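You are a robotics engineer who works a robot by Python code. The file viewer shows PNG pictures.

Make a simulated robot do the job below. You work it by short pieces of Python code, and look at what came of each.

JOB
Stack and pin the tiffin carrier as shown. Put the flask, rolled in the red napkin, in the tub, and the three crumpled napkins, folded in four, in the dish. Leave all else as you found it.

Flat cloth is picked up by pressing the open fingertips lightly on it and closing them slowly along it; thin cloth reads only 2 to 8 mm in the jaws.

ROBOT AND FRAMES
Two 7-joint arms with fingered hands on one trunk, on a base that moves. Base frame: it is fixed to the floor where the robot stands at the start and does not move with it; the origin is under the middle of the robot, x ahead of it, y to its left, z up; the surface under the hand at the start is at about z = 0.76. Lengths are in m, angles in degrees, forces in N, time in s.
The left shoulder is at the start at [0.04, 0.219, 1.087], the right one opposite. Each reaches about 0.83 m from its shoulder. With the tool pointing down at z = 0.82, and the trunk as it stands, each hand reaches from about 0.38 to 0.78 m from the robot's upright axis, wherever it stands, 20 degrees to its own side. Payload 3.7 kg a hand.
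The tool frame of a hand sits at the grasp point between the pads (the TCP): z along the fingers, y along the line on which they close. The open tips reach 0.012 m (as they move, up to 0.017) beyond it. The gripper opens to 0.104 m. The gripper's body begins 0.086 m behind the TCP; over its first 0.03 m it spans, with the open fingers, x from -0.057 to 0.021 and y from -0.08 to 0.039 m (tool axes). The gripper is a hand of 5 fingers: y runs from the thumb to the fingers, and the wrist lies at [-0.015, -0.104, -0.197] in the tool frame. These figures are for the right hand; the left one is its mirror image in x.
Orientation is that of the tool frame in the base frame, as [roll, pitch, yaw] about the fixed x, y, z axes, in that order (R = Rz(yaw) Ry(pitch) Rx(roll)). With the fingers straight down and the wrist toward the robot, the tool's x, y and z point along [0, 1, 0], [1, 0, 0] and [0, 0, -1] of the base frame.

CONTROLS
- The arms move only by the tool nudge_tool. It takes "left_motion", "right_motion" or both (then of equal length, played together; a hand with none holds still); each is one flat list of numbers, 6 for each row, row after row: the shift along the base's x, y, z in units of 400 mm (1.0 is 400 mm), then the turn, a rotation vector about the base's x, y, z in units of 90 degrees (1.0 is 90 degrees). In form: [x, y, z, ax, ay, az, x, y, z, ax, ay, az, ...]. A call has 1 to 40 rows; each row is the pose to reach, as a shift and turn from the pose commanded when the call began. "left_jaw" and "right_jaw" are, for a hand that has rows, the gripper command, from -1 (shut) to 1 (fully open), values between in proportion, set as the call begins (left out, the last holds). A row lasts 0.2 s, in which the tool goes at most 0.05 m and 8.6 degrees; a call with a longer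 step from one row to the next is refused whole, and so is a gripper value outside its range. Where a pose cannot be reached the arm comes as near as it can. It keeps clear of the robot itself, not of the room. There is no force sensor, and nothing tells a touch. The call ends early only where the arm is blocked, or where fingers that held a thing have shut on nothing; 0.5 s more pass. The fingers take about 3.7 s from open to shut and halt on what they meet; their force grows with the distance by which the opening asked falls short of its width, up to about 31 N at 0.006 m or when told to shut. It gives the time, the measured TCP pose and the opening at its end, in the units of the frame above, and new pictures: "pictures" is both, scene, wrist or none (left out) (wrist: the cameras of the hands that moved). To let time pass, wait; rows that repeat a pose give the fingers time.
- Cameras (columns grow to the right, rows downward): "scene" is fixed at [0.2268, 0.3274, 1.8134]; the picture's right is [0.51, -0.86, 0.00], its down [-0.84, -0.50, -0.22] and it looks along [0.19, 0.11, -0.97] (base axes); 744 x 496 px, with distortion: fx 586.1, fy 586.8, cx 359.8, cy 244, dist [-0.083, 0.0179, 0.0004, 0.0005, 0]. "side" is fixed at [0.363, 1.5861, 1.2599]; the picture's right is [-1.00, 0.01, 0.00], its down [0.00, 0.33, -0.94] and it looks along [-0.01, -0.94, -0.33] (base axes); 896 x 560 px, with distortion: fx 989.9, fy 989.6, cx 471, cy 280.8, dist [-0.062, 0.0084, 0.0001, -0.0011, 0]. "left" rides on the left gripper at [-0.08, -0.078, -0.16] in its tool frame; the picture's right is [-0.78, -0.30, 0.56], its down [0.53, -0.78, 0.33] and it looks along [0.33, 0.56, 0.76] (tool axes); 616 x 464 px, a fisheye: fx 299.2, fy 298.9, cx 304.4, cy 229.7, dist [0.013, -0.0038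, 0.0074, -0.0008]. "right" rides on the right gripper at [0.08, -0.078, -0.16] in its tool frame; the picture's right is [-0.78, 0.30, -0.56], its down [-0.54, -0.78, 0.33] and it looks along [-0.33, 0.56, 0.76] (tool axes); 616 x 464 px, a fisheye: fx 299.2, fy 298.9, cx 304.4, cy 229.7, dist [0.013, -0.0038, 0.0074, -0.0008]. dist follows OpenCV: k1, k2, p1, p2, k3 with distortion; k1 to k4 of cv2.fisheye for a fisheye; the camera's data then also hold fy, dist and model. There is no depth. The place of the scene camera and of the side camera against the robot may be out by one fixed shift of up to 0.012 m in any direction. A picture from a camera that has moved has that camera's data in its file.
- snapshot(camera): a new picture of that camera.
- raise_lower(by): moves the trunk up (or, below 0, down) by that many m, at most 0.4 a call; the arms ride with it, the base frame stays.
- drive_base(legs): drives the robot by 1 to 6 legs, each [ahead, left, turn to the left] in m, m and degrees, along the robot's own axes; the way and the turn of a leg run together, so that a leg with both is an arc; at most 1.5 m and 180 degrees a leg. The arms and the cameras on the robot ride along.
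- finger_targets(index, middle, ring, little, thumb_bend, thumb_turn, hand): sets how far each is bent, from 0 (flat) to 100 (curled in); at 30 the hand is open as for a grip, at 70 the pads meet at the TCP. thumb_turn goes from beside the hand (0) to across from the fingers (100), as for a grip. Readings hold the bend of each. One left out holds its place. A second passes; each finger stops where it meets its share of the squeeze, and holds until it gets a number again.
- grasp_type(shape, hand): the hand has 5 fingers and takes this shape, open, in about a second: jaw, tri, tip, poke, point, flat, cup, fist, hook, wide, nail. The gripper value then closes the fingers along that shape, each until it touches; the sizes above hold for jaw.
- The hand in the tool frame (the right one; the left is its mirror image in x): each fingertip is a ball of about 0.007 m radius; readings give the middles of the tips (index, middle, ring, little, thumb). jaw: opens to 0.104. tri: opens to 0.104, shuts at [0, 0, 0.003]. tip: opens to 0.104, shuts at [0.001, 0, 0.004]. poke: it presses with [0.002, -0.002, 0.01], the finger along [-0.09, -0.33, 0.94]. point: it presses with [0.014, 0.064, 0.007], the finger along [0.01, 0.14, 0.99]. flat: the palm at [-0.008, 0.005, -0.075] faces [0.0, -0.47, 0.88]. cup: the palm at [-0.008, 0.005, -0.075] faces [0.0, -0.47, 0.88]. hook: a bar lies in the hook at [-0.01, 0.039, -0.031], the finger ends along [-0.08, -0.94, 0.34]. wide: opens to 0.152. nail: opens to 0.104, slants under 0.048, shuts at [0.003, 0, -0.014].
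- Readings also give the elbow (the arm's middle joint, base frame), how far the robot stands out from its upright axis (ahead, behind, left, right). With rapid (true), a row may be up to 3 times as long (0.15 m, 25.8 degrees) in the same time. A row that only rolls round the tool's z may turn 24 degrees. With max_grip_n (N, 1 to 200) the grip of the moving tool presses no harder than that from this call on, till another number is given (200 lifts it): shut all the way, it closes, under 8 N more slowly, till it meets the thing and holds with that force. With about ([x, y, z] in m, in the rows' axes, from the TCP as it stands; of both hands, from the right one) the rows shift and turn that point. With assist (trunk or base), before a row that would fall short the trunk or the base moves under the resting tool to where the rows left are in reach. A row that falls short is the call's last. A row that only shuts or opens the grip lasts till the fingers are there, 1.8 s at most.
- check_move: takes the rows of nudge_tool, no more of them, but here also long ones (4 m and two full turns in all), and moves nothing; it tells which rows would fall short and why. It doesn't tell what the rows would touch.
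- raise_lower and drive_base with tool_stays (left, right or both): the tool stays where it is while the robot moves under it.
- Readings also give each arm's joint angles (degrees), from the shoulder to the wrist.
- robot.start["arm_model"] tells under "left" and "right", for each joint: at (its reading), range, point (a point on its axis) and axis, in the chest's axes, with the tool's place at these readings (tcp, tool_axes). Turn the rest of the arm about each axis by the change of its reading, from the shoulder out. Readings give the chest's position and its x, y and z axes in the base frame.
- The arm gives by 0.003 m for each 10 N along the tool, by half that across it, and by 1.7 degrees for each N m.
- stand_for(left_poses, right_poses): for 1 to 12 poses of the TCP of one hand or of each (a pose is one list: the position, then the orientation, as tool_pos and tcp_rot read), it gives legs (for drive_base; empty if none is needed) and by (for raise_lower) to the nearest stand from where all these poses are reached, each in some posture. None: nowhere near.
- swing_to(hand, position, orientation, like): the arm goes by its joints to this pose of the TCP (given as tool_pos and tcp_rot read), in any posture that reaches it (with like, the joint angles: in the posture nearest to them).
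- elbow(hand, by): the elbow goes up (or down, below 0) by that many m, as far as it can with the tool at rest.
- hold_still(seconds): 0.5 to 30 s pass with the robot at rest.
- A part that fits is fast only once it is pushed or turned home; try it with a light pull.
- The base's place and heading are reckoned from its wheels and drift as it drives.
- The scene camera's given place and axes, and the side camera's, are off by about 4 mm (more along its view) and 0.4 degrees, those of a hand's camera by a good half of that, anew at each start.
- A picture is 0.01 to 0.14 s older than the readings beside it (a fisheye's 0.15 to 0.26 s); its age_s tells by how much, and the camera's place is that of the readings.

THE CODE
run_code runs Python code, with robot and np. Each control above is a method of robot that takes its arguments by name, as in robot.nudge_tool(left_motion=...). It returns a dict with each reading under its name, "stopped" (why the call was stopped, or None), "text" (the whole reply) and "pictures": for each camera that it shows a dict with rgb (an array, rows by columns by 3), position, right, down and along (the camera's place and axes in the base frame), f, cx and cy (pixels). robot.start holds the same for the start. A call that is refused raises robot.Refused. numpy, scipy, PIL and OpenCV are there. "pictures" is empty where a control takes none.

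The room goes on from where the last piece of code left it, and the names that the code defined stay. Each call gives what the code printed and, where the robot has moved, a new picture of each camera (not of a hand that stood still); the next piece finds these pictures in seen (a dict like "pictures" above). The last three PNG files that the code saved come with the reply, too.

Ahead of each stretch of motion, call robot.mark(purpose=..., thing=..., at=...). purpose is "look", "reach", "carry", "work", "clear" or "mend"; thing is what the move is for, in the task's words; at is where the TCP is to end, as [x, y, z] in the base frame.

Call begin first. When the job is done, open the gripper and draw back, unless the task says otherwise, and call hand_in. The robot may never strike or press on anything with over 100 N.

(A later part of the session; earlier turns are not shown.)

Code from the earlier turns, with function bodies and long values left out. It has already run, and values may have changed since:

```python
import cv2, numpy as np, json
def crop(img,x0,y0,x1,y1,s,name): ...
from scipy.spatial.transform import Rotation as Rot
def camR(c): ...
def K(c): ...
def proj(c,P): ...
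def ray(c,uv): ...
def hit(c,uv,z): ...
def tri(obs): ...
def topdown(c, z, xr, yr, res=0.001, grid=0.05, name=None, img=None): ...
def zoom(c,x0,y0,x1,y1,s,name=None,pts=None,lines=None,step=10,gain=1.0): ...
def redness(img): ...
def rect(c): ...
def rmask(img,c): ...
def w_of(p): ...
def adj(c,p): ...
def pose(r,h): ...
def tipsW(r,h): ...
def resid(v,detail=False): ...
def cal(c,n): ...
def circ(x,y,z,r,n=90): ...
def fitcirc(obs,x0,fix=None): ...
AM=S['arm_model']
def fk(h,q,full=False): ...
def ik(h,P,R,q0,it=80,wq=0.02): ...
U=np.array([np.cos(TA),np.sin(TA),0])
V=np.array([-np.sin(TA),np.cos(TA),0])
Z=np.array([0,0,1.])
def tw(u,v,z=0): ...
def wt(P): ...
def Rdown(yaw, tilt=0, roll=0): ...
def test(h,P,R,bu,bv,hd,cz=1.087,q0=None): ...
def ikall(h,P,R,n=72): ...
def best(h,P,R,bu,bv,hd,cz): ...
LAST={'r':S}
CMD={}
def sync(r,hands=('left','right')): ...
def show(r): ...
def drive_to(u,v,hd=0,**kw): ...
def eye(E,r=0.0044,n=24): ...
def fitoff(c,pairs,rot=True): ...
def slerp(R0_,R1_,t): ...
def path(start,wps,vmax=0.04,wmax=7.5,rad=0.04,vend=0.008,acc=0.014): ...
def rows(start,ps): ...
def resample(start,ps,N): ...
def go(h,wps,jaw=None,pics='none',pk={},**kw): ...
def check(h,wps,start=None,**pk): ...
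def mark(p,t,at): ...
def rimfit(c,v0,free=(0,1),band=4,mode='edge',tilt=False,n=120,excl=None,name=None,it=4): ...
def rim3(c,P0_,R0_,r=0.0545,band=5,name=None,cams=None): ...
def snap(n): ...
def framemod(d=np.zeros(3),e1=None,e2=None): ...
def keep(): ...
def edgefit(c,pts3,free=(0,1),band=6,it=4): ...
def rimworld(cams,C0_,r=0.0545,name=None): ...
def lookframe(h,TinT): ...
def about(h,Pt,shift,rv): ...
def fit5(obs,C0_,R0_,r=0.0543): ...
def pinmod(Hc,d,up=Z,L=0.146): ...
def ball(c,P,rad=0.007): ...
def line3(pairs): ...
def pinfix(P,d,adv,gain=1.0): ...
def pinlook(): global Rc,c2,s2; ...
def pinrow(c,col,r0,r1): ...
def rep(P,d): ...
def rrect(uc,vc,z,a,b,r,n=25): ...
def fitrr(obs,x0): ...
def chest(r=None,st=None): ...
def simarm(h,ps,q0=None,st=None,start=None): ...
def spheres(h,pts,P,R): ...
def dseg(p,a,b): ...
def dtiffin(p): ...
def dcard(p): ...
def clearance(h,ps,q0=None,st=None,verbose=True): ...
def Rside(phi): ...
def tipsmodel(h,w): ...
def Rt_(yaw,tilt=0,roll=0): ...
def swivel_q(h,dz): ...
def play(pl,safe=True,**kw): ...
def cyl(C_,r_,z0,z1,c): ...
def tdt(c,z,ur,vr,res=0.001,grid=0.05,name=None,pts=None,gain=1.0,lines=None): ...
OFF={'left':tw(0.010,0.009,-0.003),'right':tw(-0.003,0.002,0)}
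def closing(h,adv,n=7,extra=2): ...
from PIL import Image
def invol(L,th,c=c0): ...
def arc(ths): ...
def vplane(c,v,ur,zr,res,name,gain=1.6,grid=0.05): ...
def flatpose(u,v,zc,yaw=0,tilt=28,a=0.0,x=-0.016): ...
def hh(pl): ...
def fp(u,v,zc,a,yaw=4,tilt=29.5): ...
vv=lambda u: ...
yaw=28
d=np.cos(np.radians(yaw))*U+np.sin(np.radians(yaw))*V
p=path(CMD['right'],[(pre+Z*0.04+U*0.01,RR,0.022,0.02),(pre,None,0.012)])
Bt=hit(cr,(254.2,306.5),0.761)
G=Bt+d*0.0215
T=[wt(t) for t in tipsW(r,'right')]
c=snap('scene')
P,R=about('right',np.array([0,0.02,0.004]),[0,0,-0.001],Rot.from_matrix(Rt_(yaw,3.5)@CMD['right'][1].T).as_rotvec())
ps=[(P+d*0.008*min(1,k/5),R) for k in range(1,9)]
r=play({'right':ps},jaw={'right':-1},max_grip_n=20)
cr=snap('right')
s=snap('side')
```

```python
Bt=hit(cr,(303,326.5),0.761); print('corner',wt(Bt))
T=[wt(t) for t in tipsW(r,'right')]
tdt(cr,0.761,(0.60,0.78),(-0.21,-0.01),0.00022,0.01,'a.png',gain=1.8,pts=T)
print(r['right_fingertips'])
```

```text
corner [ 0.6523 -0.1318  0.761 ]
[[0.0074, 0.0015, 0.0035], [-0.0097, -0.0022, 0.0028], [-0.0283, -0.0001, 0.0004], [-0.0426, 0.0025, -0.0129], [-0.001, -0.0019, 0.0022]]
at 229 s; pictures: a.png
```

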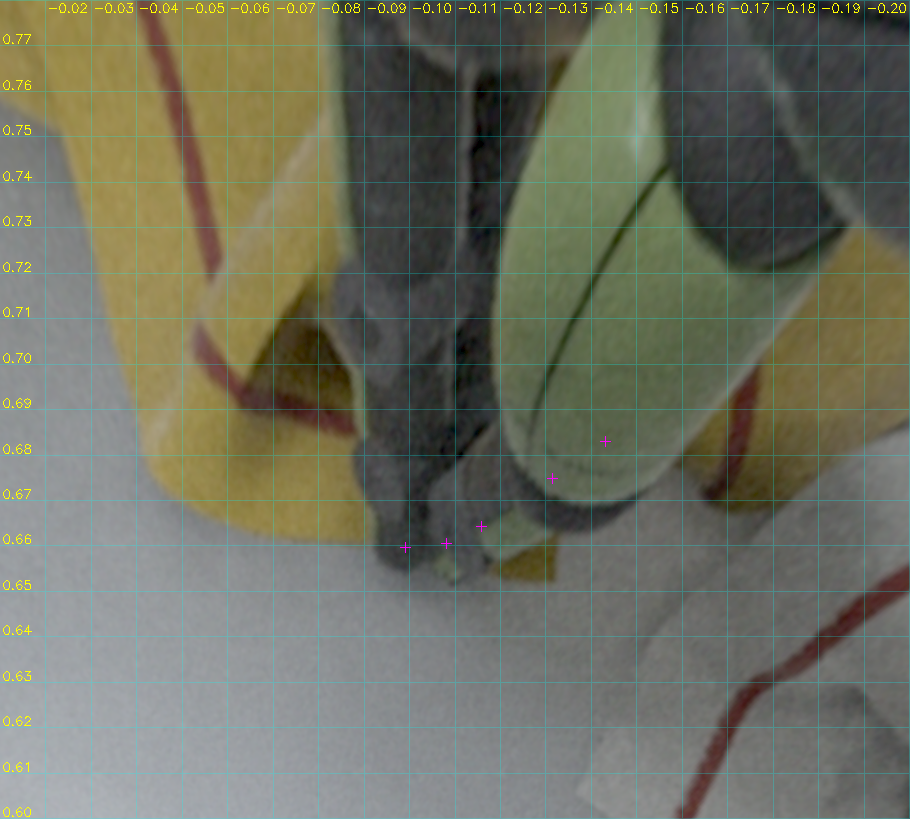

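```python
P,R=CMD['right']
r=go('right',[(P+Z*0.032-U*0.004,None,0.008)])
cr=snap('right'); zoom(cr,200,170,400,370,4.5,'a.png',gain=1.7,step=20)
s=snap('side'); zoom(s,185,190,335,310,6.5,'c.png',gain=1.5)
```

```text
t=231.1 stopped=None base=[0.0525, 0.2905, 28.4] chest z=1.147
  left [0.4429, 0.5704, 1.0413] [169.8, 0.1, 108.4] w=0.0395 jaw q [93, 35, -78, 121, 53, -87, 74] elbow(uvz) [0.38 0.69 1.16]
  right [0.6564, 0.1062, 0.7995] [176.5, 0.1, 136.5] w=0.0000 jaw q [91, 85, -121, 96, 97, -20, -14] elbow(uvz) [ 0.32 -0.25  1.14]
at 231 s; pictures: scene, right, side, a.png, c.png
```

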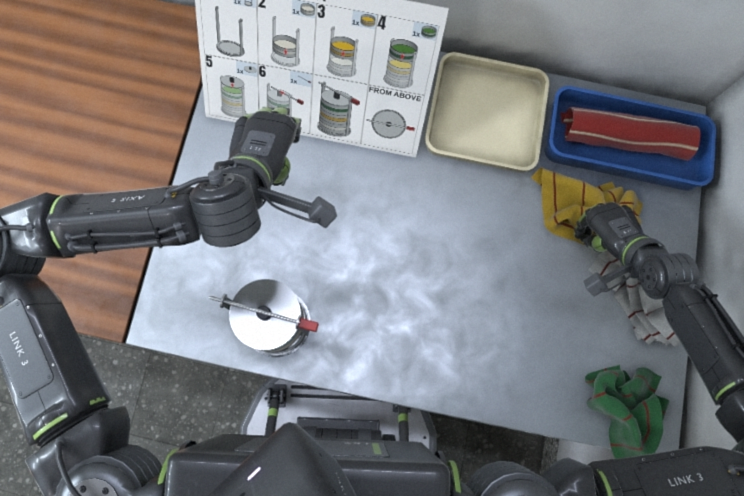

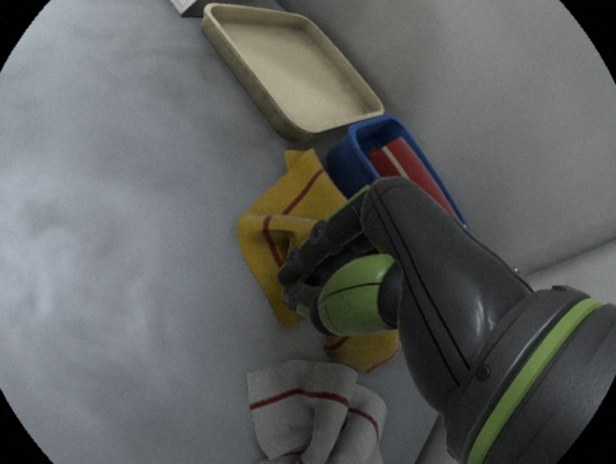

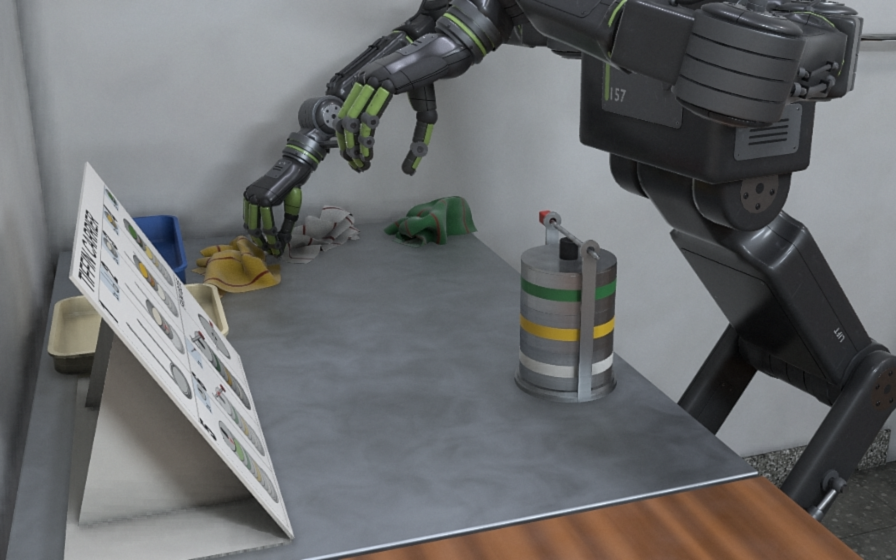

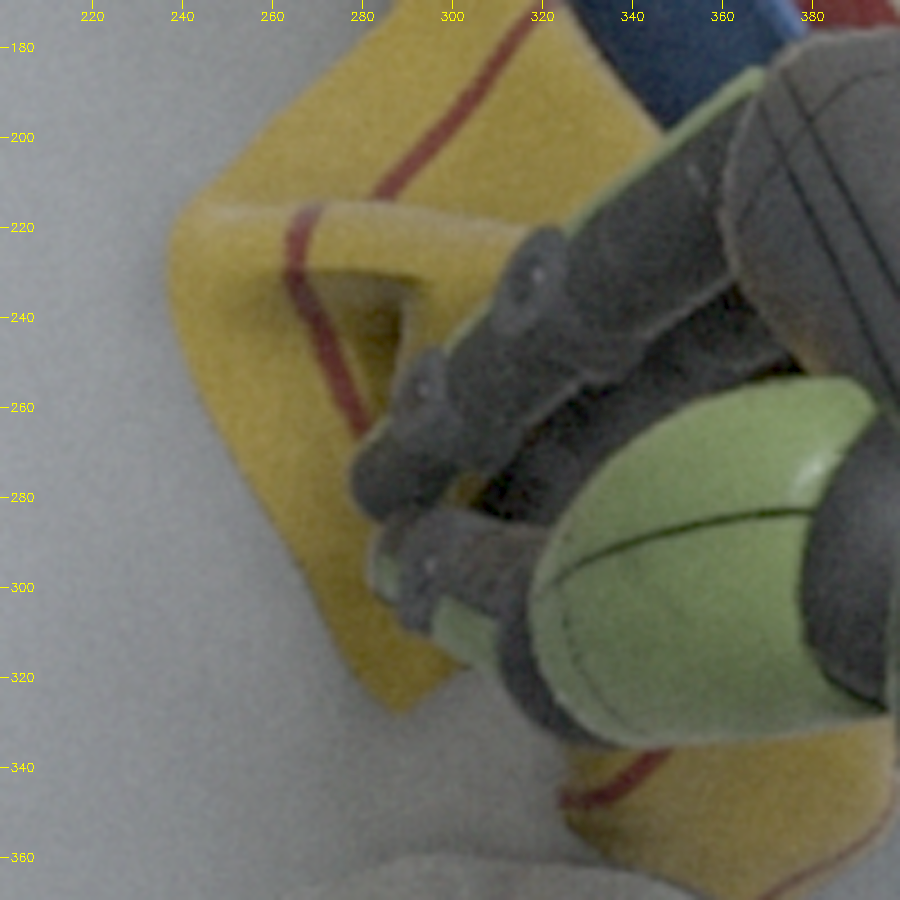

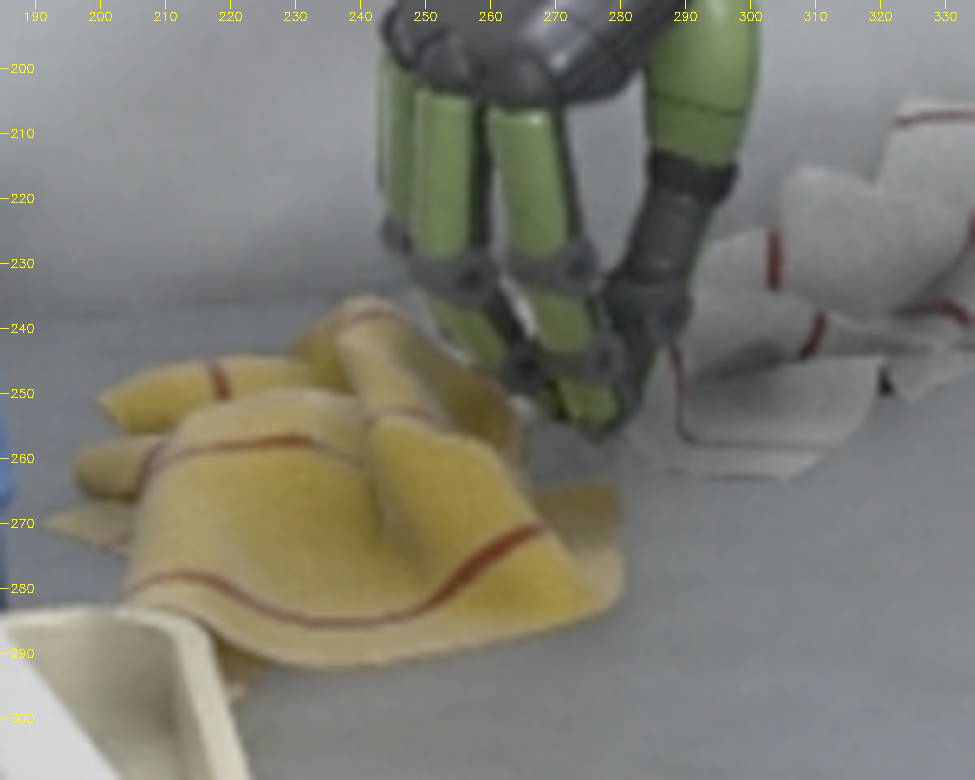

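```python
Bt=hit(cr,(288.5,328),0.761); print('corner',wt(Bt), r['right_fingertips'])
yaw=78; d=np.cos(np.radians(yaw))*U+np.sin(np.radians(yaw))*V; RR=Rt_(yaw,0.8)
th=Bt+U*0.010+V*0.008; G=th+d*0.0265; G[2]=0.7665
TT=np.array([[0.006,0.026,0.004],[-0.011,0.026,0.004],[-0.027,0.027,0],[-0.042,0.029,-0.012],[0,-0.027,0.003]])
pts=[wt(G+RR@t) for t in TT]
c=snap('scene')
Image.fromarray(np.hstack([tdt(cr,0.761,(0.60,0.78),(-0.19,-0.02),0.00025,0.01,gain=1.8,pts=pts),tdt(c,0.761,(0.596,0.776),(-0.191,-0.021),0.00025,0.01,gain=1.4,pts=[np.array(p)+wt(OFF['right']) for p in pts])[:720]])).save('a.png')
p=path(CMD['right'],[(G+Z*0.03,RR),(G,None,0.005)]); _=clearance('right',p)
```

```text
corner [ 0.654  -0.1343  0.761 ] [[0.0067, 0.0053, 0.0037], [-0.0122, 0.0027, 0.0044], [-0.0283, 0.0023, -0.0004], [-0.0427, 0.0056, -0.0126], [-0.0006, -0.0042, 0.002]]
Traceback (most recent call last):
  File "code115", line 7, in <module>
    Image.fromarray(np.hstack([tdt(cr,0.761,(0.60,0.78),(-0.19,-0.02),0.00025,0.01,gain=1.8,pts=pts),tdt(c,0.761,(0.596,0.776),(-0.191,-0.021),0.00025,0.01,gain=1.4,pts=[np.array(p)+wt(OFF['right']) for p in pts])[:720]])).save('a.png')
                    ~~~~~~~~~^^^^^^^^^^^^^^^^^^^^^^^^^^^^^^^^^^^^^^^^^^^^^^^^^^^^^^^^^^^^^^^^^^^^^^^^^^^^^^^^^^^^^^^^^^^^^^^^^^^^^^^^^^^^^^^^^^^^^^^^^^^^^^^^^^^^^^^^^^^^^^^^^^^^^^^^^^^^^^^^^^^^^^^^^^^^^^^^^^^^^^^^^^^^^^^^
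ValueError: all the input array dimensions except for the concatenation axis must match exactly, but along dimension 0, the array at index 0 has size 721 and the array at index 1 has size 720
at 231 s; pictures: none, as the robot has not moved
```

```python
def cat(ims,name):
    H=max(i.shape[0] for i in ims); Image.fromarray(np.hstack([np.pad(i,((0,H-i.shape[0]),(0,4),(0,0))) for i in ims])).save(name)
cat([tdt(cr,0.761,(0.60,0.78),(-0.19,-0.02),0.00025,0.01,gain=1.8,pts=pts),tdt(c,0.761,(0.596,0.776),(-0.191,-0.021),0.00025,0.01,gain=1.4,pts=[np.array(p)+wt(OFF['right']) for p in pts])],'a.png')
p=path(CMD['right'],[(G+Z*0.03,RR),(G,None,0.005)]); _=clearance('right',p)
```

```text
right clear {'tiffin': (0.349, 'upper', 12), 'wall': (0.032, 'elbow', 0), 'card': (0.293, 'knuckle', 12), 'table': (0.056, 'knuckle', 12)} ikerr 0.000 end q [77, 66, -109, 62, 145, -57, -98] elbow [ 0.41 -0.21  1.11]
at 231 s; pictures: a.png
```

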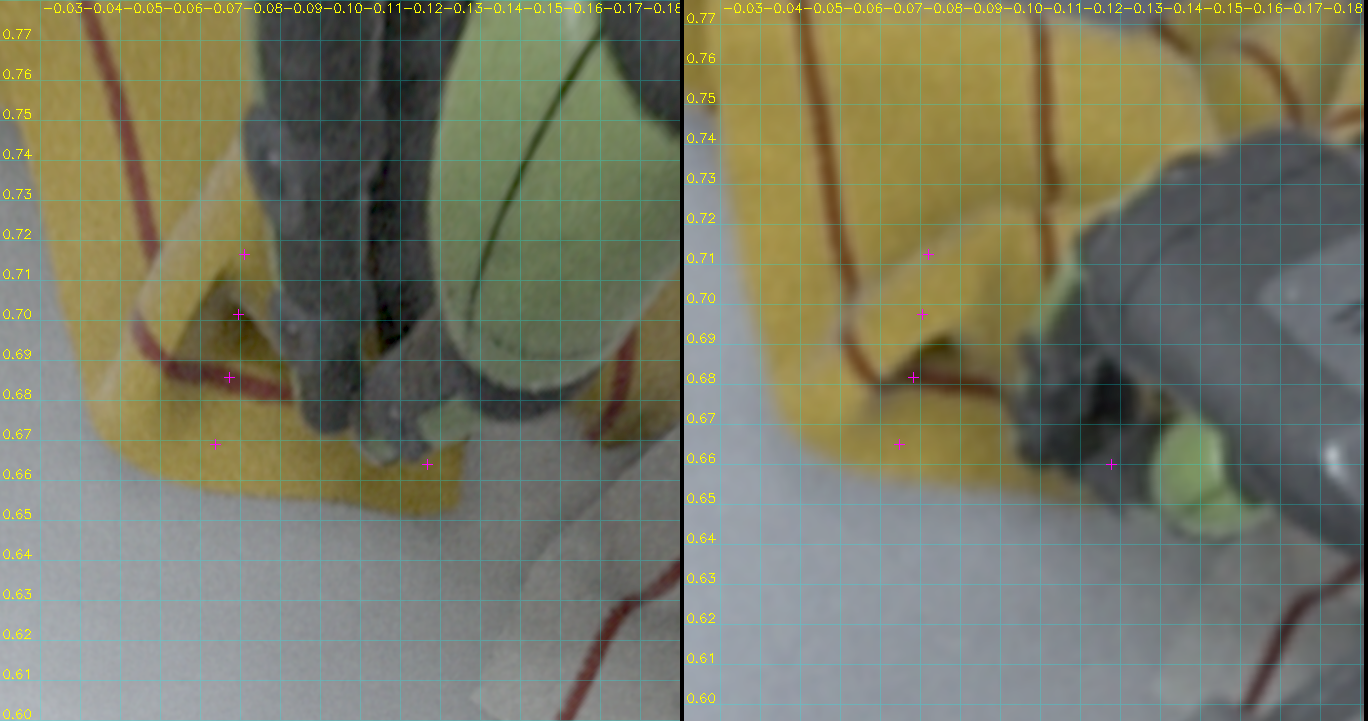

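```python
yaw=80; d=np.cos(np.radians(yaw))*U+np.sin(np.radians(yaw))*V; RR=Rt_(yaw,0.8)
th=Bt+U*0.009+V*0.007; G=th+d*0.0265; G[2]=0.7665
mark('mend','yellow napkin',G)
r=go('right',[(G+Z*0.058-U*0.008,RR,0.02)],quiet=True)
r=robot.grasp_type(shape='tri',hand='right'); LAST['r']=r
p=path(CMD['right'],[(G+Z*0.035-U*0.004,None,0.002),(G+Z*0.012,None,0.006),(G,None,0.004)],vend=0.002,rad=0.004); print(len(p))
r=play({'right':p},jaw={'right':0.038/0.052-1})
print(wt(pose(r,'right')[0])-wt(G),r['right_fingertips'],np.round([wt(t) for t in tipsW(r,'right')],4))
cr=snap('right'); zoom(cr,200,170,400,370,4.5,'a.png',gain=1.7,step=20)
s=snap('side'); zoom(s,185,190,335,310,6.5,'c.png',gain=1.5)
```

```text
19
t=237.9 stopped=None base=[0.0525, 0.2905, 28.4] chest z=1.148
  left [0.442, 0.5707, 1.0419] [169.7, 0.1, 108.5] w=0.0395 jaw q [93, 35, -79, 122, 53, -87, 74] elbow(uvz) [0.38 0.69 1.16]
  right [0.6655, 0.1157, 0.7725] [179.2, 0.1, -172.0] w=0.0372 tri q [76, 66, -107, 61, 144, -60, -99] elbow(uvz) [ 0.4  -0.2   1.11]
[0.0004 0.001  0.006 ] [[0.0079, 0.0244, 0.0036], [-0.0093, 0.026, 0.004], [-0.0248, -0.0071, -0.055], [-0.0363, -0.0077, -0.0617], [0.0013, -0.0268, 0.0029]] [[ 0.6646 -0.0748  0.7692]
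 [ 0.6819 -0.0763  0.7689]
 [ 0.6909 -0.1125  0.8274]
 [ 0.7021 -0.1152  0.8341]
 [ 0.6619 -0.1264  0.7692]]
at 238 s; pictures: scene, right, side, a.png, c.png
```

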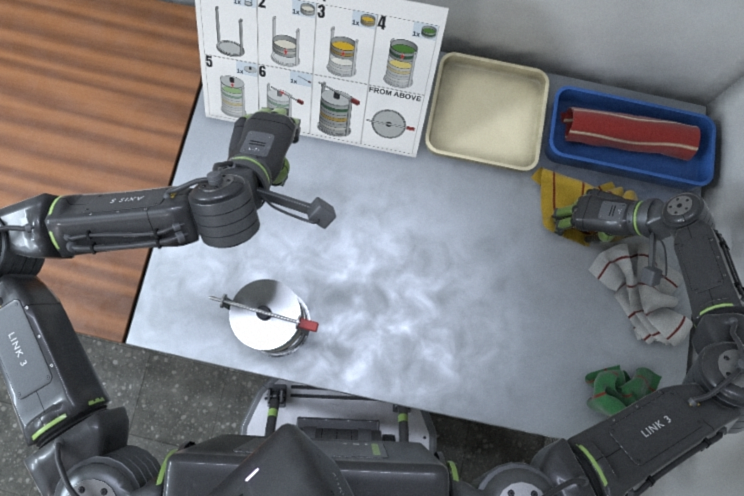

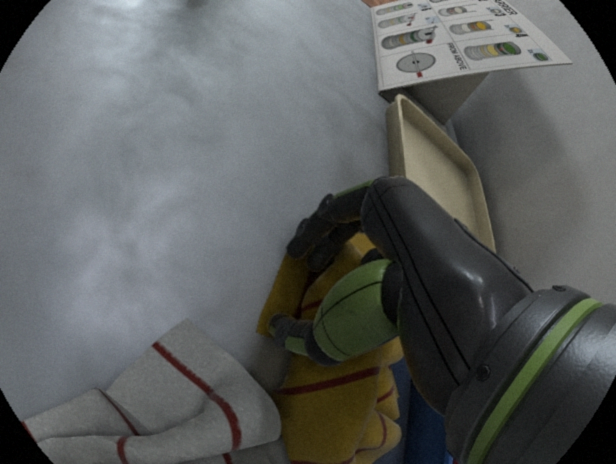

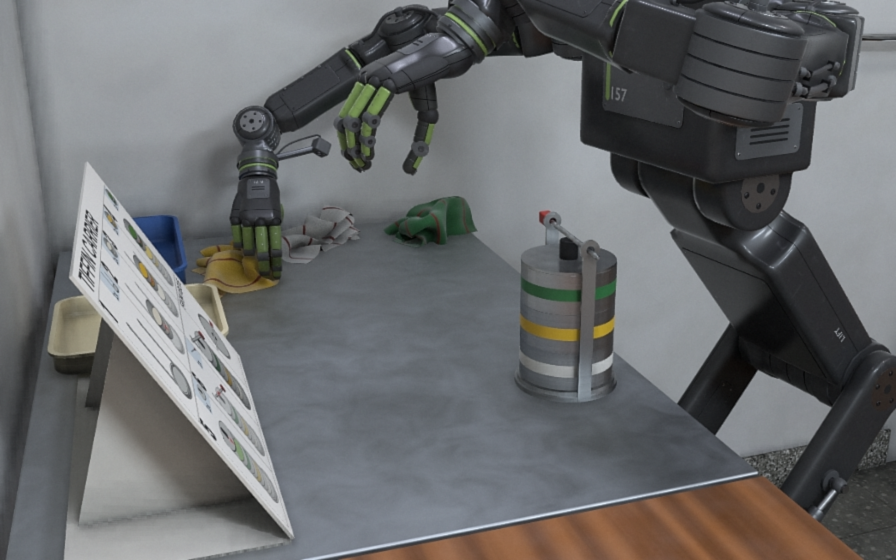

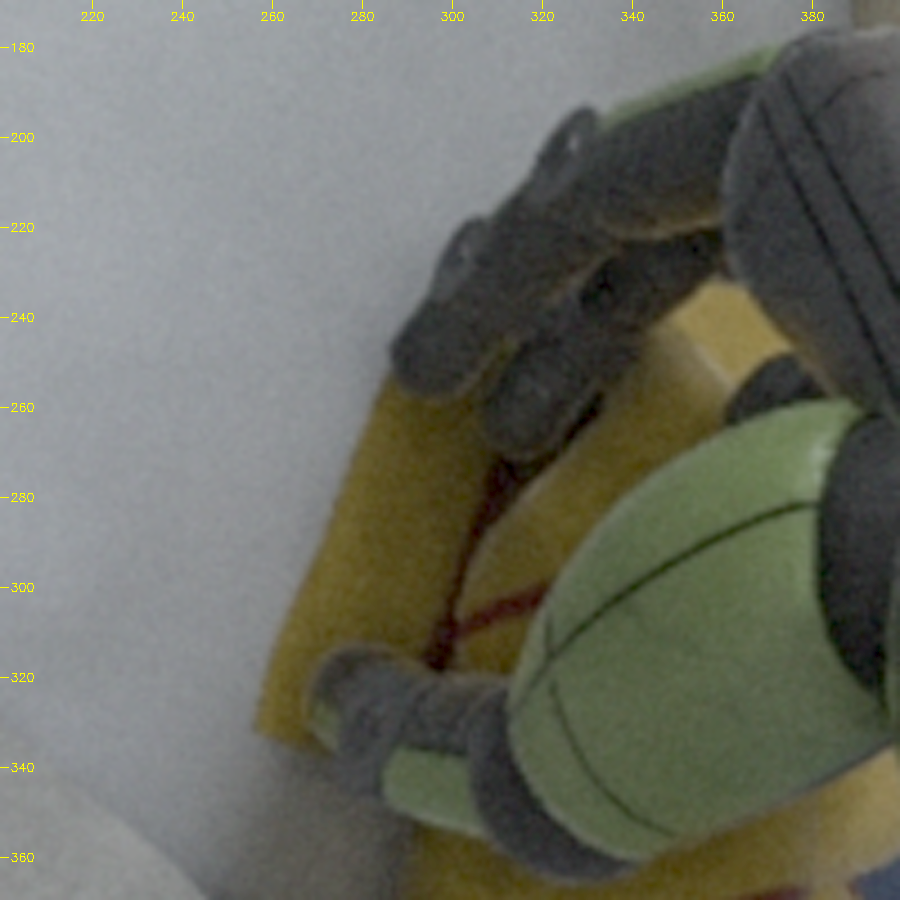

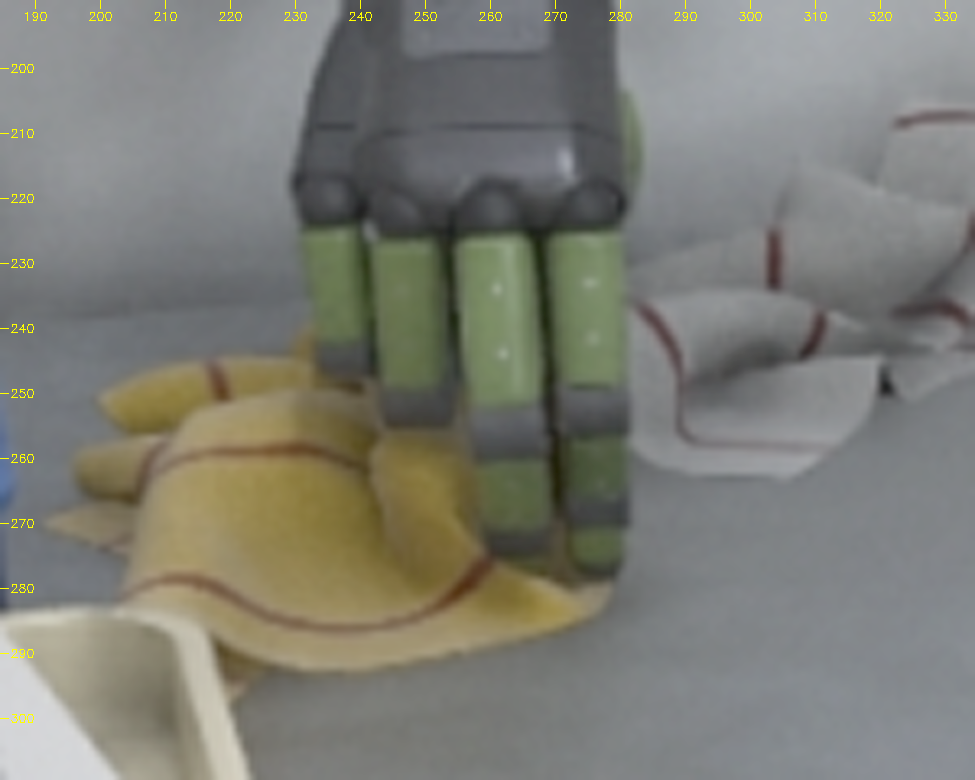

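```python
r=play({'right':closing('right',0.008,n=7,extra=2)},jaw={'right':-1},max_grip_n=20,quiet=True)
print(r['right_bend'],r['right_fingertips'])
cr=snap('right'); a=zoom(cr,200,170,400,370,3.2,gain=1.7,step=20)
P,R=CMD['right']
mark('carry','yellow napkin',P+Z*0.05)
r=go('right',[(P+Z*0.05,None,0.010)])
print(r['right_bend'],r['right_fingertips'])
cr=snap('right'); cat([a,zoom(cr,200,170,400,370,3.2,gain=1.7,step=20)],'a.png')
s=snap('side'); zoom(s,185,190,335,310,6.5,'c.png',gain=1.5)
```

```text
[71.0, 73.0, 97.0, 98.0, 62.0, 100.0] [[0.0056, 0.0021, 0.0038], [-0.0088, -0.0031, 0.0025], [-0.0242, -0.0069, -0.0584], [-0.037, -0.0078, -0.0641], [-0.0011, -0.0154, 0.0016]]
t=242.1 stopped=None base=[0.0525, 0.2905, 28.4] chest z=1.147
  left [0.4432, 0.5705, 1.0412] [169.8, 0.1, 108.5] w=0.0395 jaw q [93, 35, -78, 122, 53, -87, 74] elbow(uvz) [0.38 0.69 1.16]
  right [0.6636, 0.123, 0.8165] [179.0, -0.2, -171.9] w=0.0000 tri q [84, 70, -109, 68, 140, -61, -92] elbow(uvz) [ 0.39 -0.21  1.13]
[72.0, 73.0, 100.0, 100.0, 63.0, 100.0] [[0.006, -0.003, 0.0022], [-0.0089, -0.0049, 0.0011], [-0.025, -0.0042, -0.065], [-0.0371, -0.0052, -0.0716], [0.0001, -0.0158, 0.0032]]
at 242 s; pictures: scene, right, side, a.png, c.png
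```

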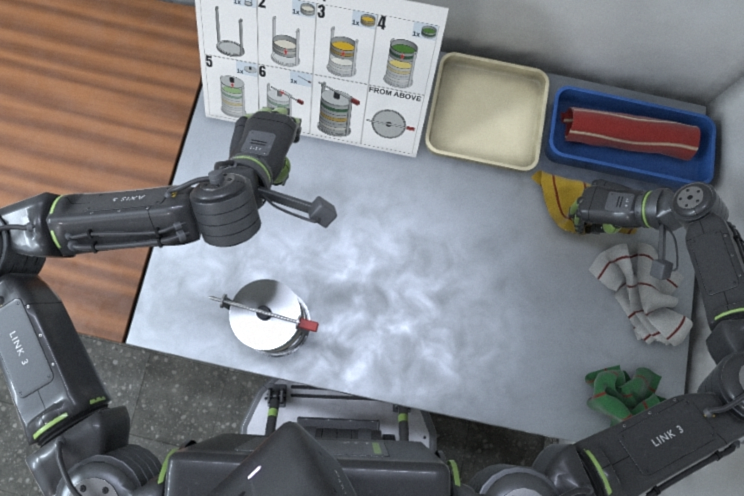

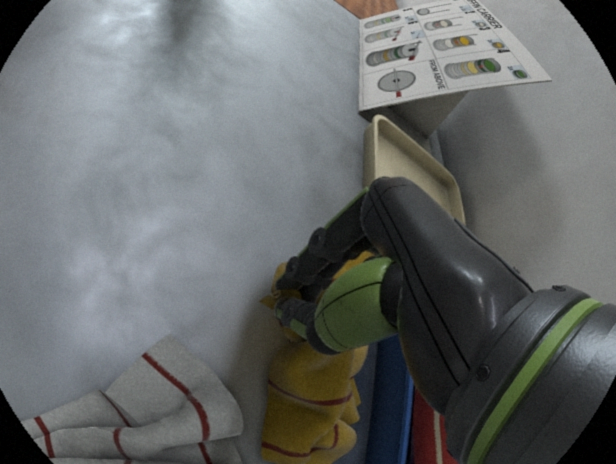

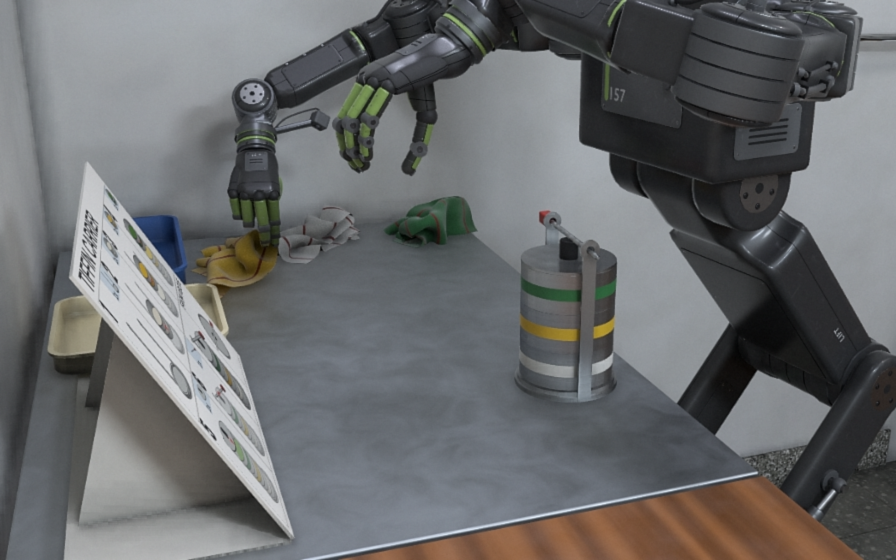

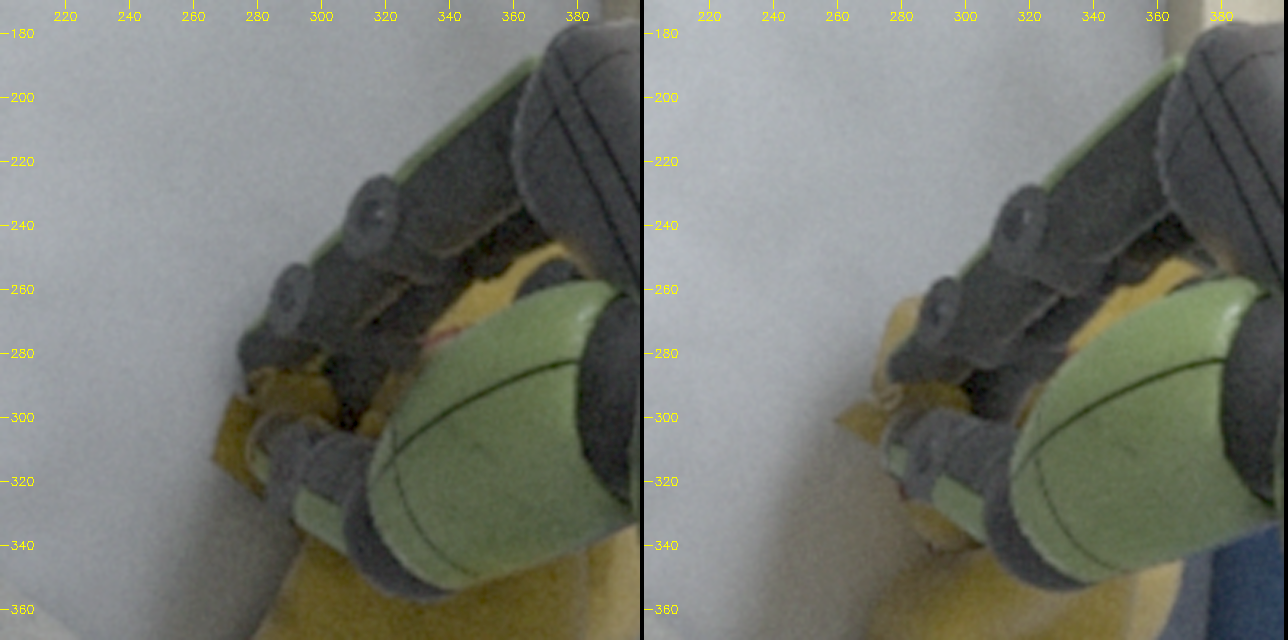

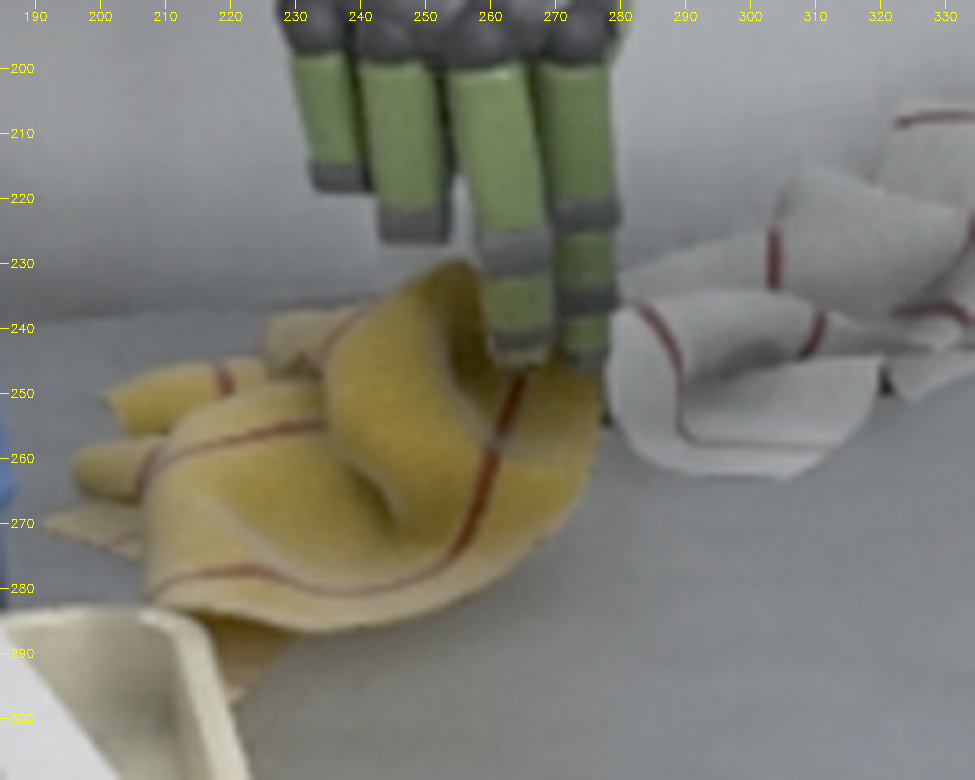

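```python
H=tw(0.67,0.03,1.20); RH=Rt_(35,45)
p=path(CMD['right'],[(tw(0.68,-0.085,0.98),Rt_(66,14),0.028,0.08),(H,RH,0.03)],vend=0.005)
_=clearance('right',p); print(hh({'right':p}),len(p))
mark('carry','yellow napkin',H)
r=play({'right':p})
s=snap('side'); c=snap('scene'); cl=snap('left'); cr=snap('right')
zoom(s,170,0,400,300,3.2,'a.png',gain=1.4,step=20)
```

```text
right clear {'tiffin': (0.358, 'upper', 0), 'wall': (0.019, 'elbow', 12), 'card': (0.296, 'knuckle', 0), 'table': (0.124, 'knuckle', 0)} ikerr 0.000 end q [113, 91, -88, 119, 92, -31, 10] elbow [ 0.29 -0.26  1.15]
(0.292, 'cam', 'tips', 15) 16
t=246.0 stopped=None base=[0.0525, 0.2905, 28.4] chest z=1.147
  left [0.4432, 0.5703, 1.0412] [169.8, 0.1, 108.4] w=0.0395 jaw q [93, 35, -78, 121, 53, -87, 74] elbow(uvz) [0.38 0.69 1.16]
  right [0.6261, 0.2404, 1.2008] [134.8, 0.1, 143.4] w=0.0000 tri q [103, 92, -78, 119, 93, -30, 9] elbow(uvz) [ 0.28 -0.26  1.15]
at 247 s; pictures: scene, right, side, a.png
```

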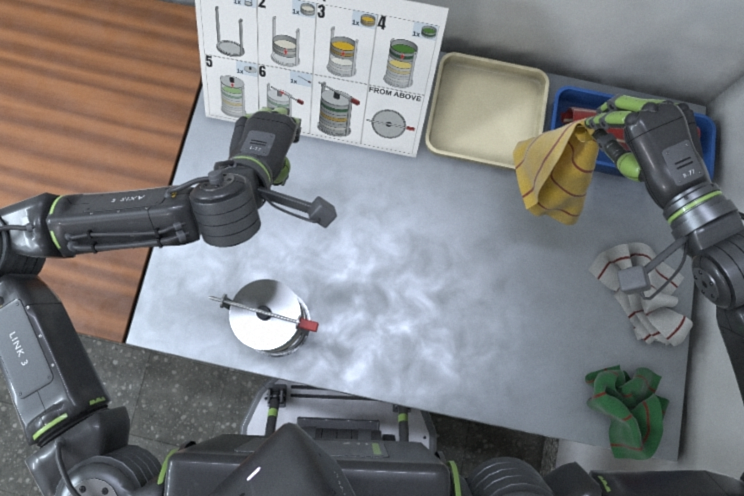

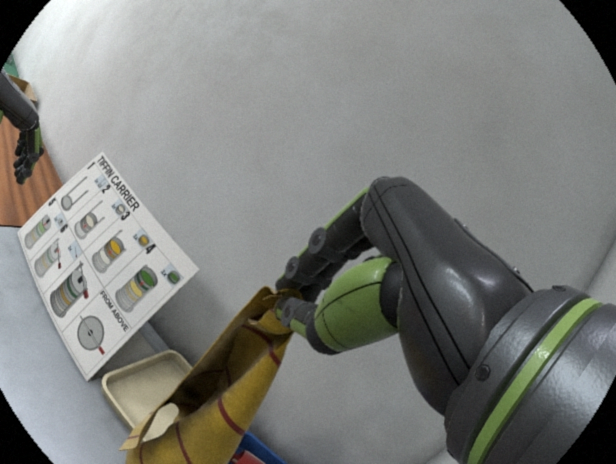

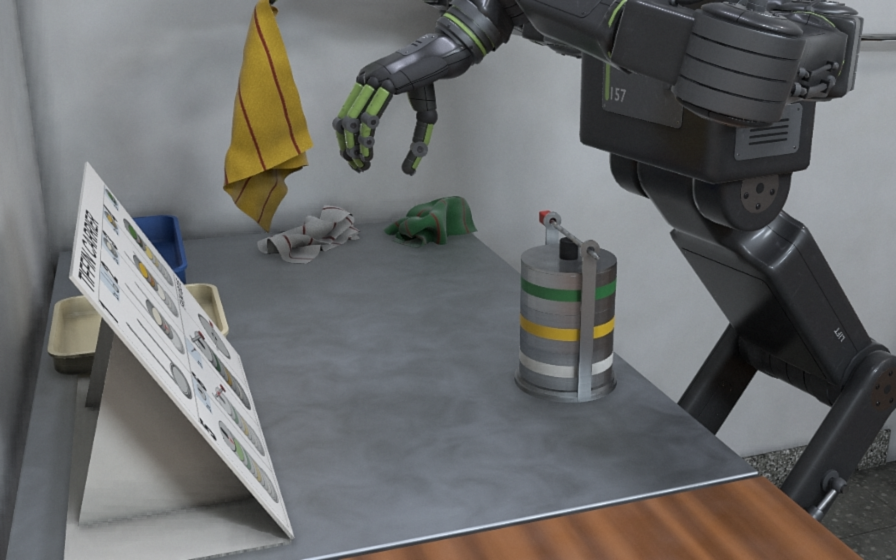

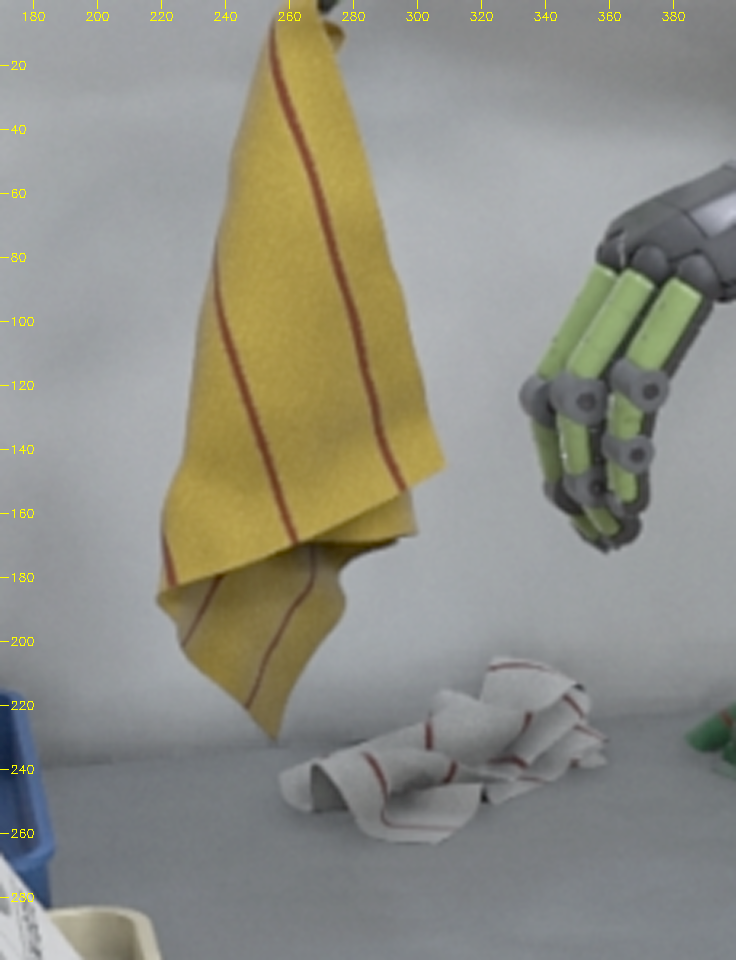

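```python
zoom(c,495,95,635,235,7,'a.png',gain=1.3)
zoom(cr,90,260,330,464,4.2,'b.png',gain=1.5,step=20)
Image.fromarray(cl['rgb']).save('c.png')
for uv in ((308.3,145),(300,167),(218.5,187),(255.5,231)):
    o=[]
    for v in (0.10,0.06,0.02,-0.02):
        rr=ray(s,uv); t=(v-s['position']@V)/(rr@V); P=s['position']+t*rr; o.append((np.round(wt(P),3).tolist(),np.round(proj(c,P)).tolist()))
    print(uv,o)
```

```text
(308.3, 145) [([0.63, 0.1, 1.0], [494.0, 190.0]), ([0.624, 0.06, 0.992], [518.0, 201.0]), ([0.617, 0.02, 0.984], [542.0, 212.0]), ([0.61, -0.02, 0.975], [566.0, 223.0])]
(300, 167) [([0.643, 0.1, 0.971], [491.0, 188.0]), ([0.637, 0.06, 0.962], [514.0, 199.0]), ([0.63, 0.02, 0.953], [537.0, 210.0]), ([0.624, -0.02, 0.944], [560.0, 220.0])]
(218.5, 187) [([0.75, 0.1, 0.953], [498.0, 129.0]), ([0.747, 0.06, 0.944], [521.0, 138.0]), ([0.744, 0.02, 0.934], [543.0, 147.0]), ([0.741, -0.02, 0.925], [565.0, 156.0])]
(255.5, 231) [([0.707, 0.1, 0.89], [486.0, 168.0]), ([0.703, 0.06, 0.878], [507.0, 177.0]), ([0.698, 0.02, 0.867], [528.0, 187.0]), ([0.694, -0.02, 0.855], [548.0, 196.0])]
at 247 s; pictures: a.png, b.png, c.png
```

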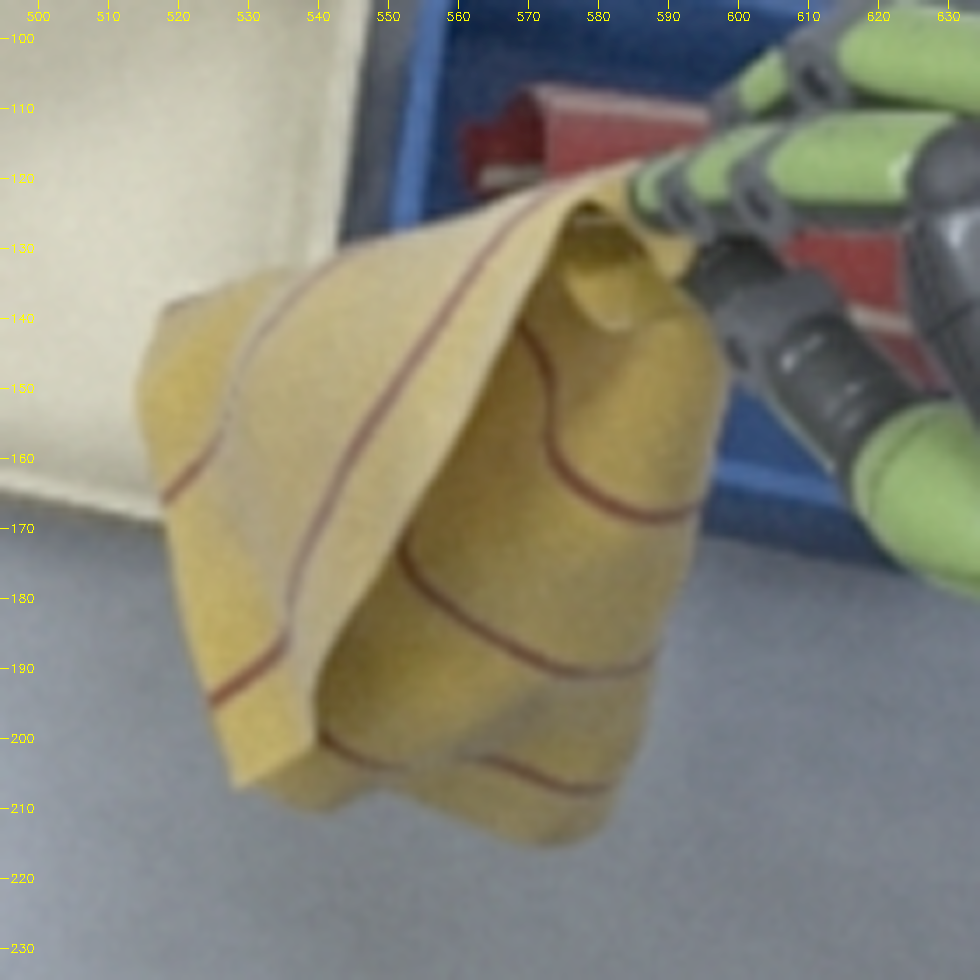

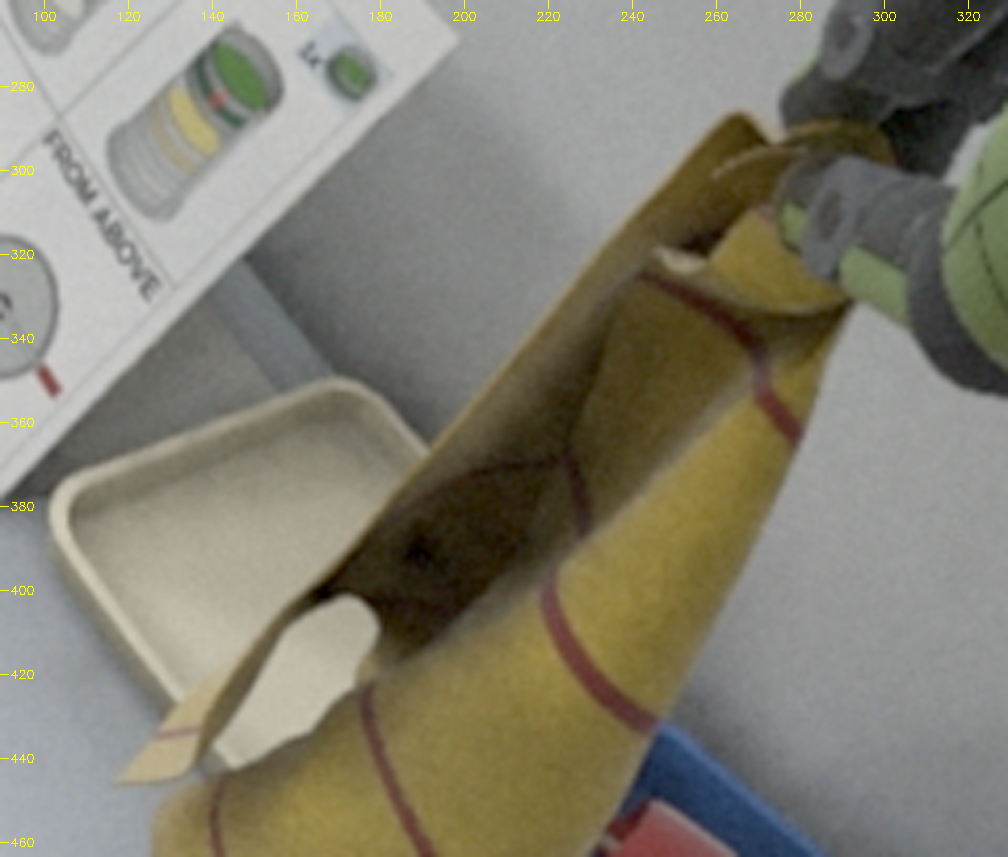

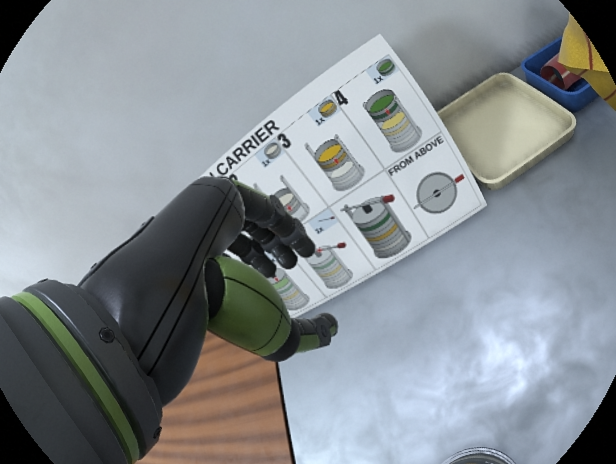

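```python
def Rshake(h,psi,pitch,roll=0):
    ps,th=np.radians(psi),np.radians(pitch); f=np.cos(ps)*U+np.sin(ps)*V
    z=np.cos(th)*f-np.sin(th)*Z; upv=np.sin(th)*f+np.cos(th)*Z
    x=-upv if h=='left' else upv; y=np.cross(z,x)
    return np.c_[x,y,z]@Rot.from_euler('z',roll,degrees=True).as_matrix()
A_,e=tri([(s,(308.3,145)),(c,(528,207))]); print(wt(A_),e)
A2,e=tri([(s,(308.3,145)),(cr,(117,446))]); print(wt(A2),e)
S1,e=tri([(s,(295.3,153)),(c,(524.8,195.3))]); print(wt(S1),e)
S2,e=tri([(s,(261.5,169.5)),(c,(517.8,166))]); print(wt(S2),e, np.linalg.norm(S2-S1),np.linalg.norm(S1-A_))
print(np.array(AM['left']['range']))
for psi in (-25,-40,-55,-70):
    Rr=Rot.from_euler('z',psi-10,degrees=True).as_matrix(); Hn=tw(0.68,0.05,1.21)
    Ap=Hn+Rr@(A_-H); RLs=Rshake('left',psi,20); Gp=Ap+RLs[:,2]*0.018
    p=path(CMD['left'],[(Gp-RLs[:,2]*0.06,RLs),(Gp,None)])
    print(psi,np.round(wt(Gp),3),len(p)); _=clearance('left',p)
    pr=path(CMD['right'],[(Hn,Rr@RH)]); _=clearance('right',pr); print(hh({'left':p,'right':pr}))
```

```text
[0.6199 0.0429 0.9879] [array([0.7, 0.2]), array([ 0.3, -0.6])]
[0.6211 0.05   0.9893] [array([0.6, 0.3]), array([ 0.9, -0.4])]
[0.6397 0.0485 0.9795] [array([0.3, 0.1]), array([ 0.1, -0.3])]
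[0.6896 0.0627 0.9639] [array([-0.5, -0.2]), array([-0.2,  0.4])] 0.054184294060755485 0.022217622666245416
[[ -66.  170.]
 [ -23.  147.]
 [-147.  147.]
 [   2.  144.]
 [-164.  164.]
 [-115.  115.]
 [-172.  172.]]
-25 [0.662 0.082 0.992] 15
left clear {'tiffin': (-0.012, 'elbow', 13), 'wall': (0.393, 'cam', 14), 'card': (0.233, 'knuckle', 14), 'table': (0.176, 'elbow', 13)} ikerr 0.039 end q [70, -22, -94, 77, -3, -104, 171] elbow [0.41 0.39 1.  ]
right clear {'tiffin': (0.367, 'cam', 4), 'wall': (0.022, 'elbow', 0), 'card': (0.371, 'knuckle', 4), 'table': (0.327, 'elbow', 0)} ikerr 0.000 end q [106, 73, -76, 133, 36, -78, 70] elbow [ 0.38 -0.23  1.18]
(0.075, 'cam', 'cam', 10)
-40 [0.671 0.086 0.992] 14
left clear {'tiffin': (0.002, 'elbow', 11), 'wall': (0.43, 'wrist', 13), 'card': (0.207, 'knuckle', 13), 'table': (0.186, 'elbow', 11)} ikerr 0.000 end q [64, -16, -86, 83, -10, -88, 159] elbow [0.42 0.42 1.02]
right clear {'tiffin': (0.355, 'wrist', 6), 'wall': (0.021, 'elbow', 0), 'card': (0.366, 'knuckle', 6), 'table': (0.327, 'elbow', 0)} ikerr 0.000 end q [107, 61, -79, 132, 30, -101, 78] elbow [ 0.42 -0.19  1.2 ]
(0.076, 'cam', 'cam', 9)
-55 [0.68  0.087 0.992] 13
left clear {'tiffin': (-0.02, 'elbow', 11), 'wall': (0.475, 'palm', 12), 'card': (0.181, 'knuckle', 12), 'table': (0.165, 'elbow', 10)} ikerr 0.000 end q [60, -8, -80, 89, -9, -69, 148] elbow [0.42 0.46 0.99]
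right clear {'tiffin': (0.332, 'wrist', 8), 'wall': (0.021, 'elbow', 0), 'card': (0.36, 'knuckle', 8), 'table': (0.327, 'elbow', 0)} ikerr 0.000 end q [124, 49, -101, 126, 35, -114, 94] elbow [ 0.44 -0.15  1.27]
(0.079, 'cam', 'cam', 8)
-70 [0.69  0.086 0.992] 13
left clear {'tiffin': (-0.037, 'elbow', 12), 'wall': (0.483, 'knuckle', 12), 'card': (0.155, 'knuckle', 12), 'table': (0.151, 'elbow', 11)} ikerr 0.000 end q [56, -3, -71, 87, 2, -49, 129] elbow [0.41 0.49 0.98]
right clear {'tiffin': (0.323, 'wrist', 10), 'wall': (0.021, 'elbow', 0), 'card': (0.354, 'knuckle', 10), 'table': (0.327, 'elbow', 0)} ikerr 0.000 end q [142, 32, -127, 116, 56, -114, 114] elbow [ 0.42 -0.07  1.36]
(0.08, 'cam', 'cam', 8)
at 247 s; pictures: none, as the robot has not moved
```

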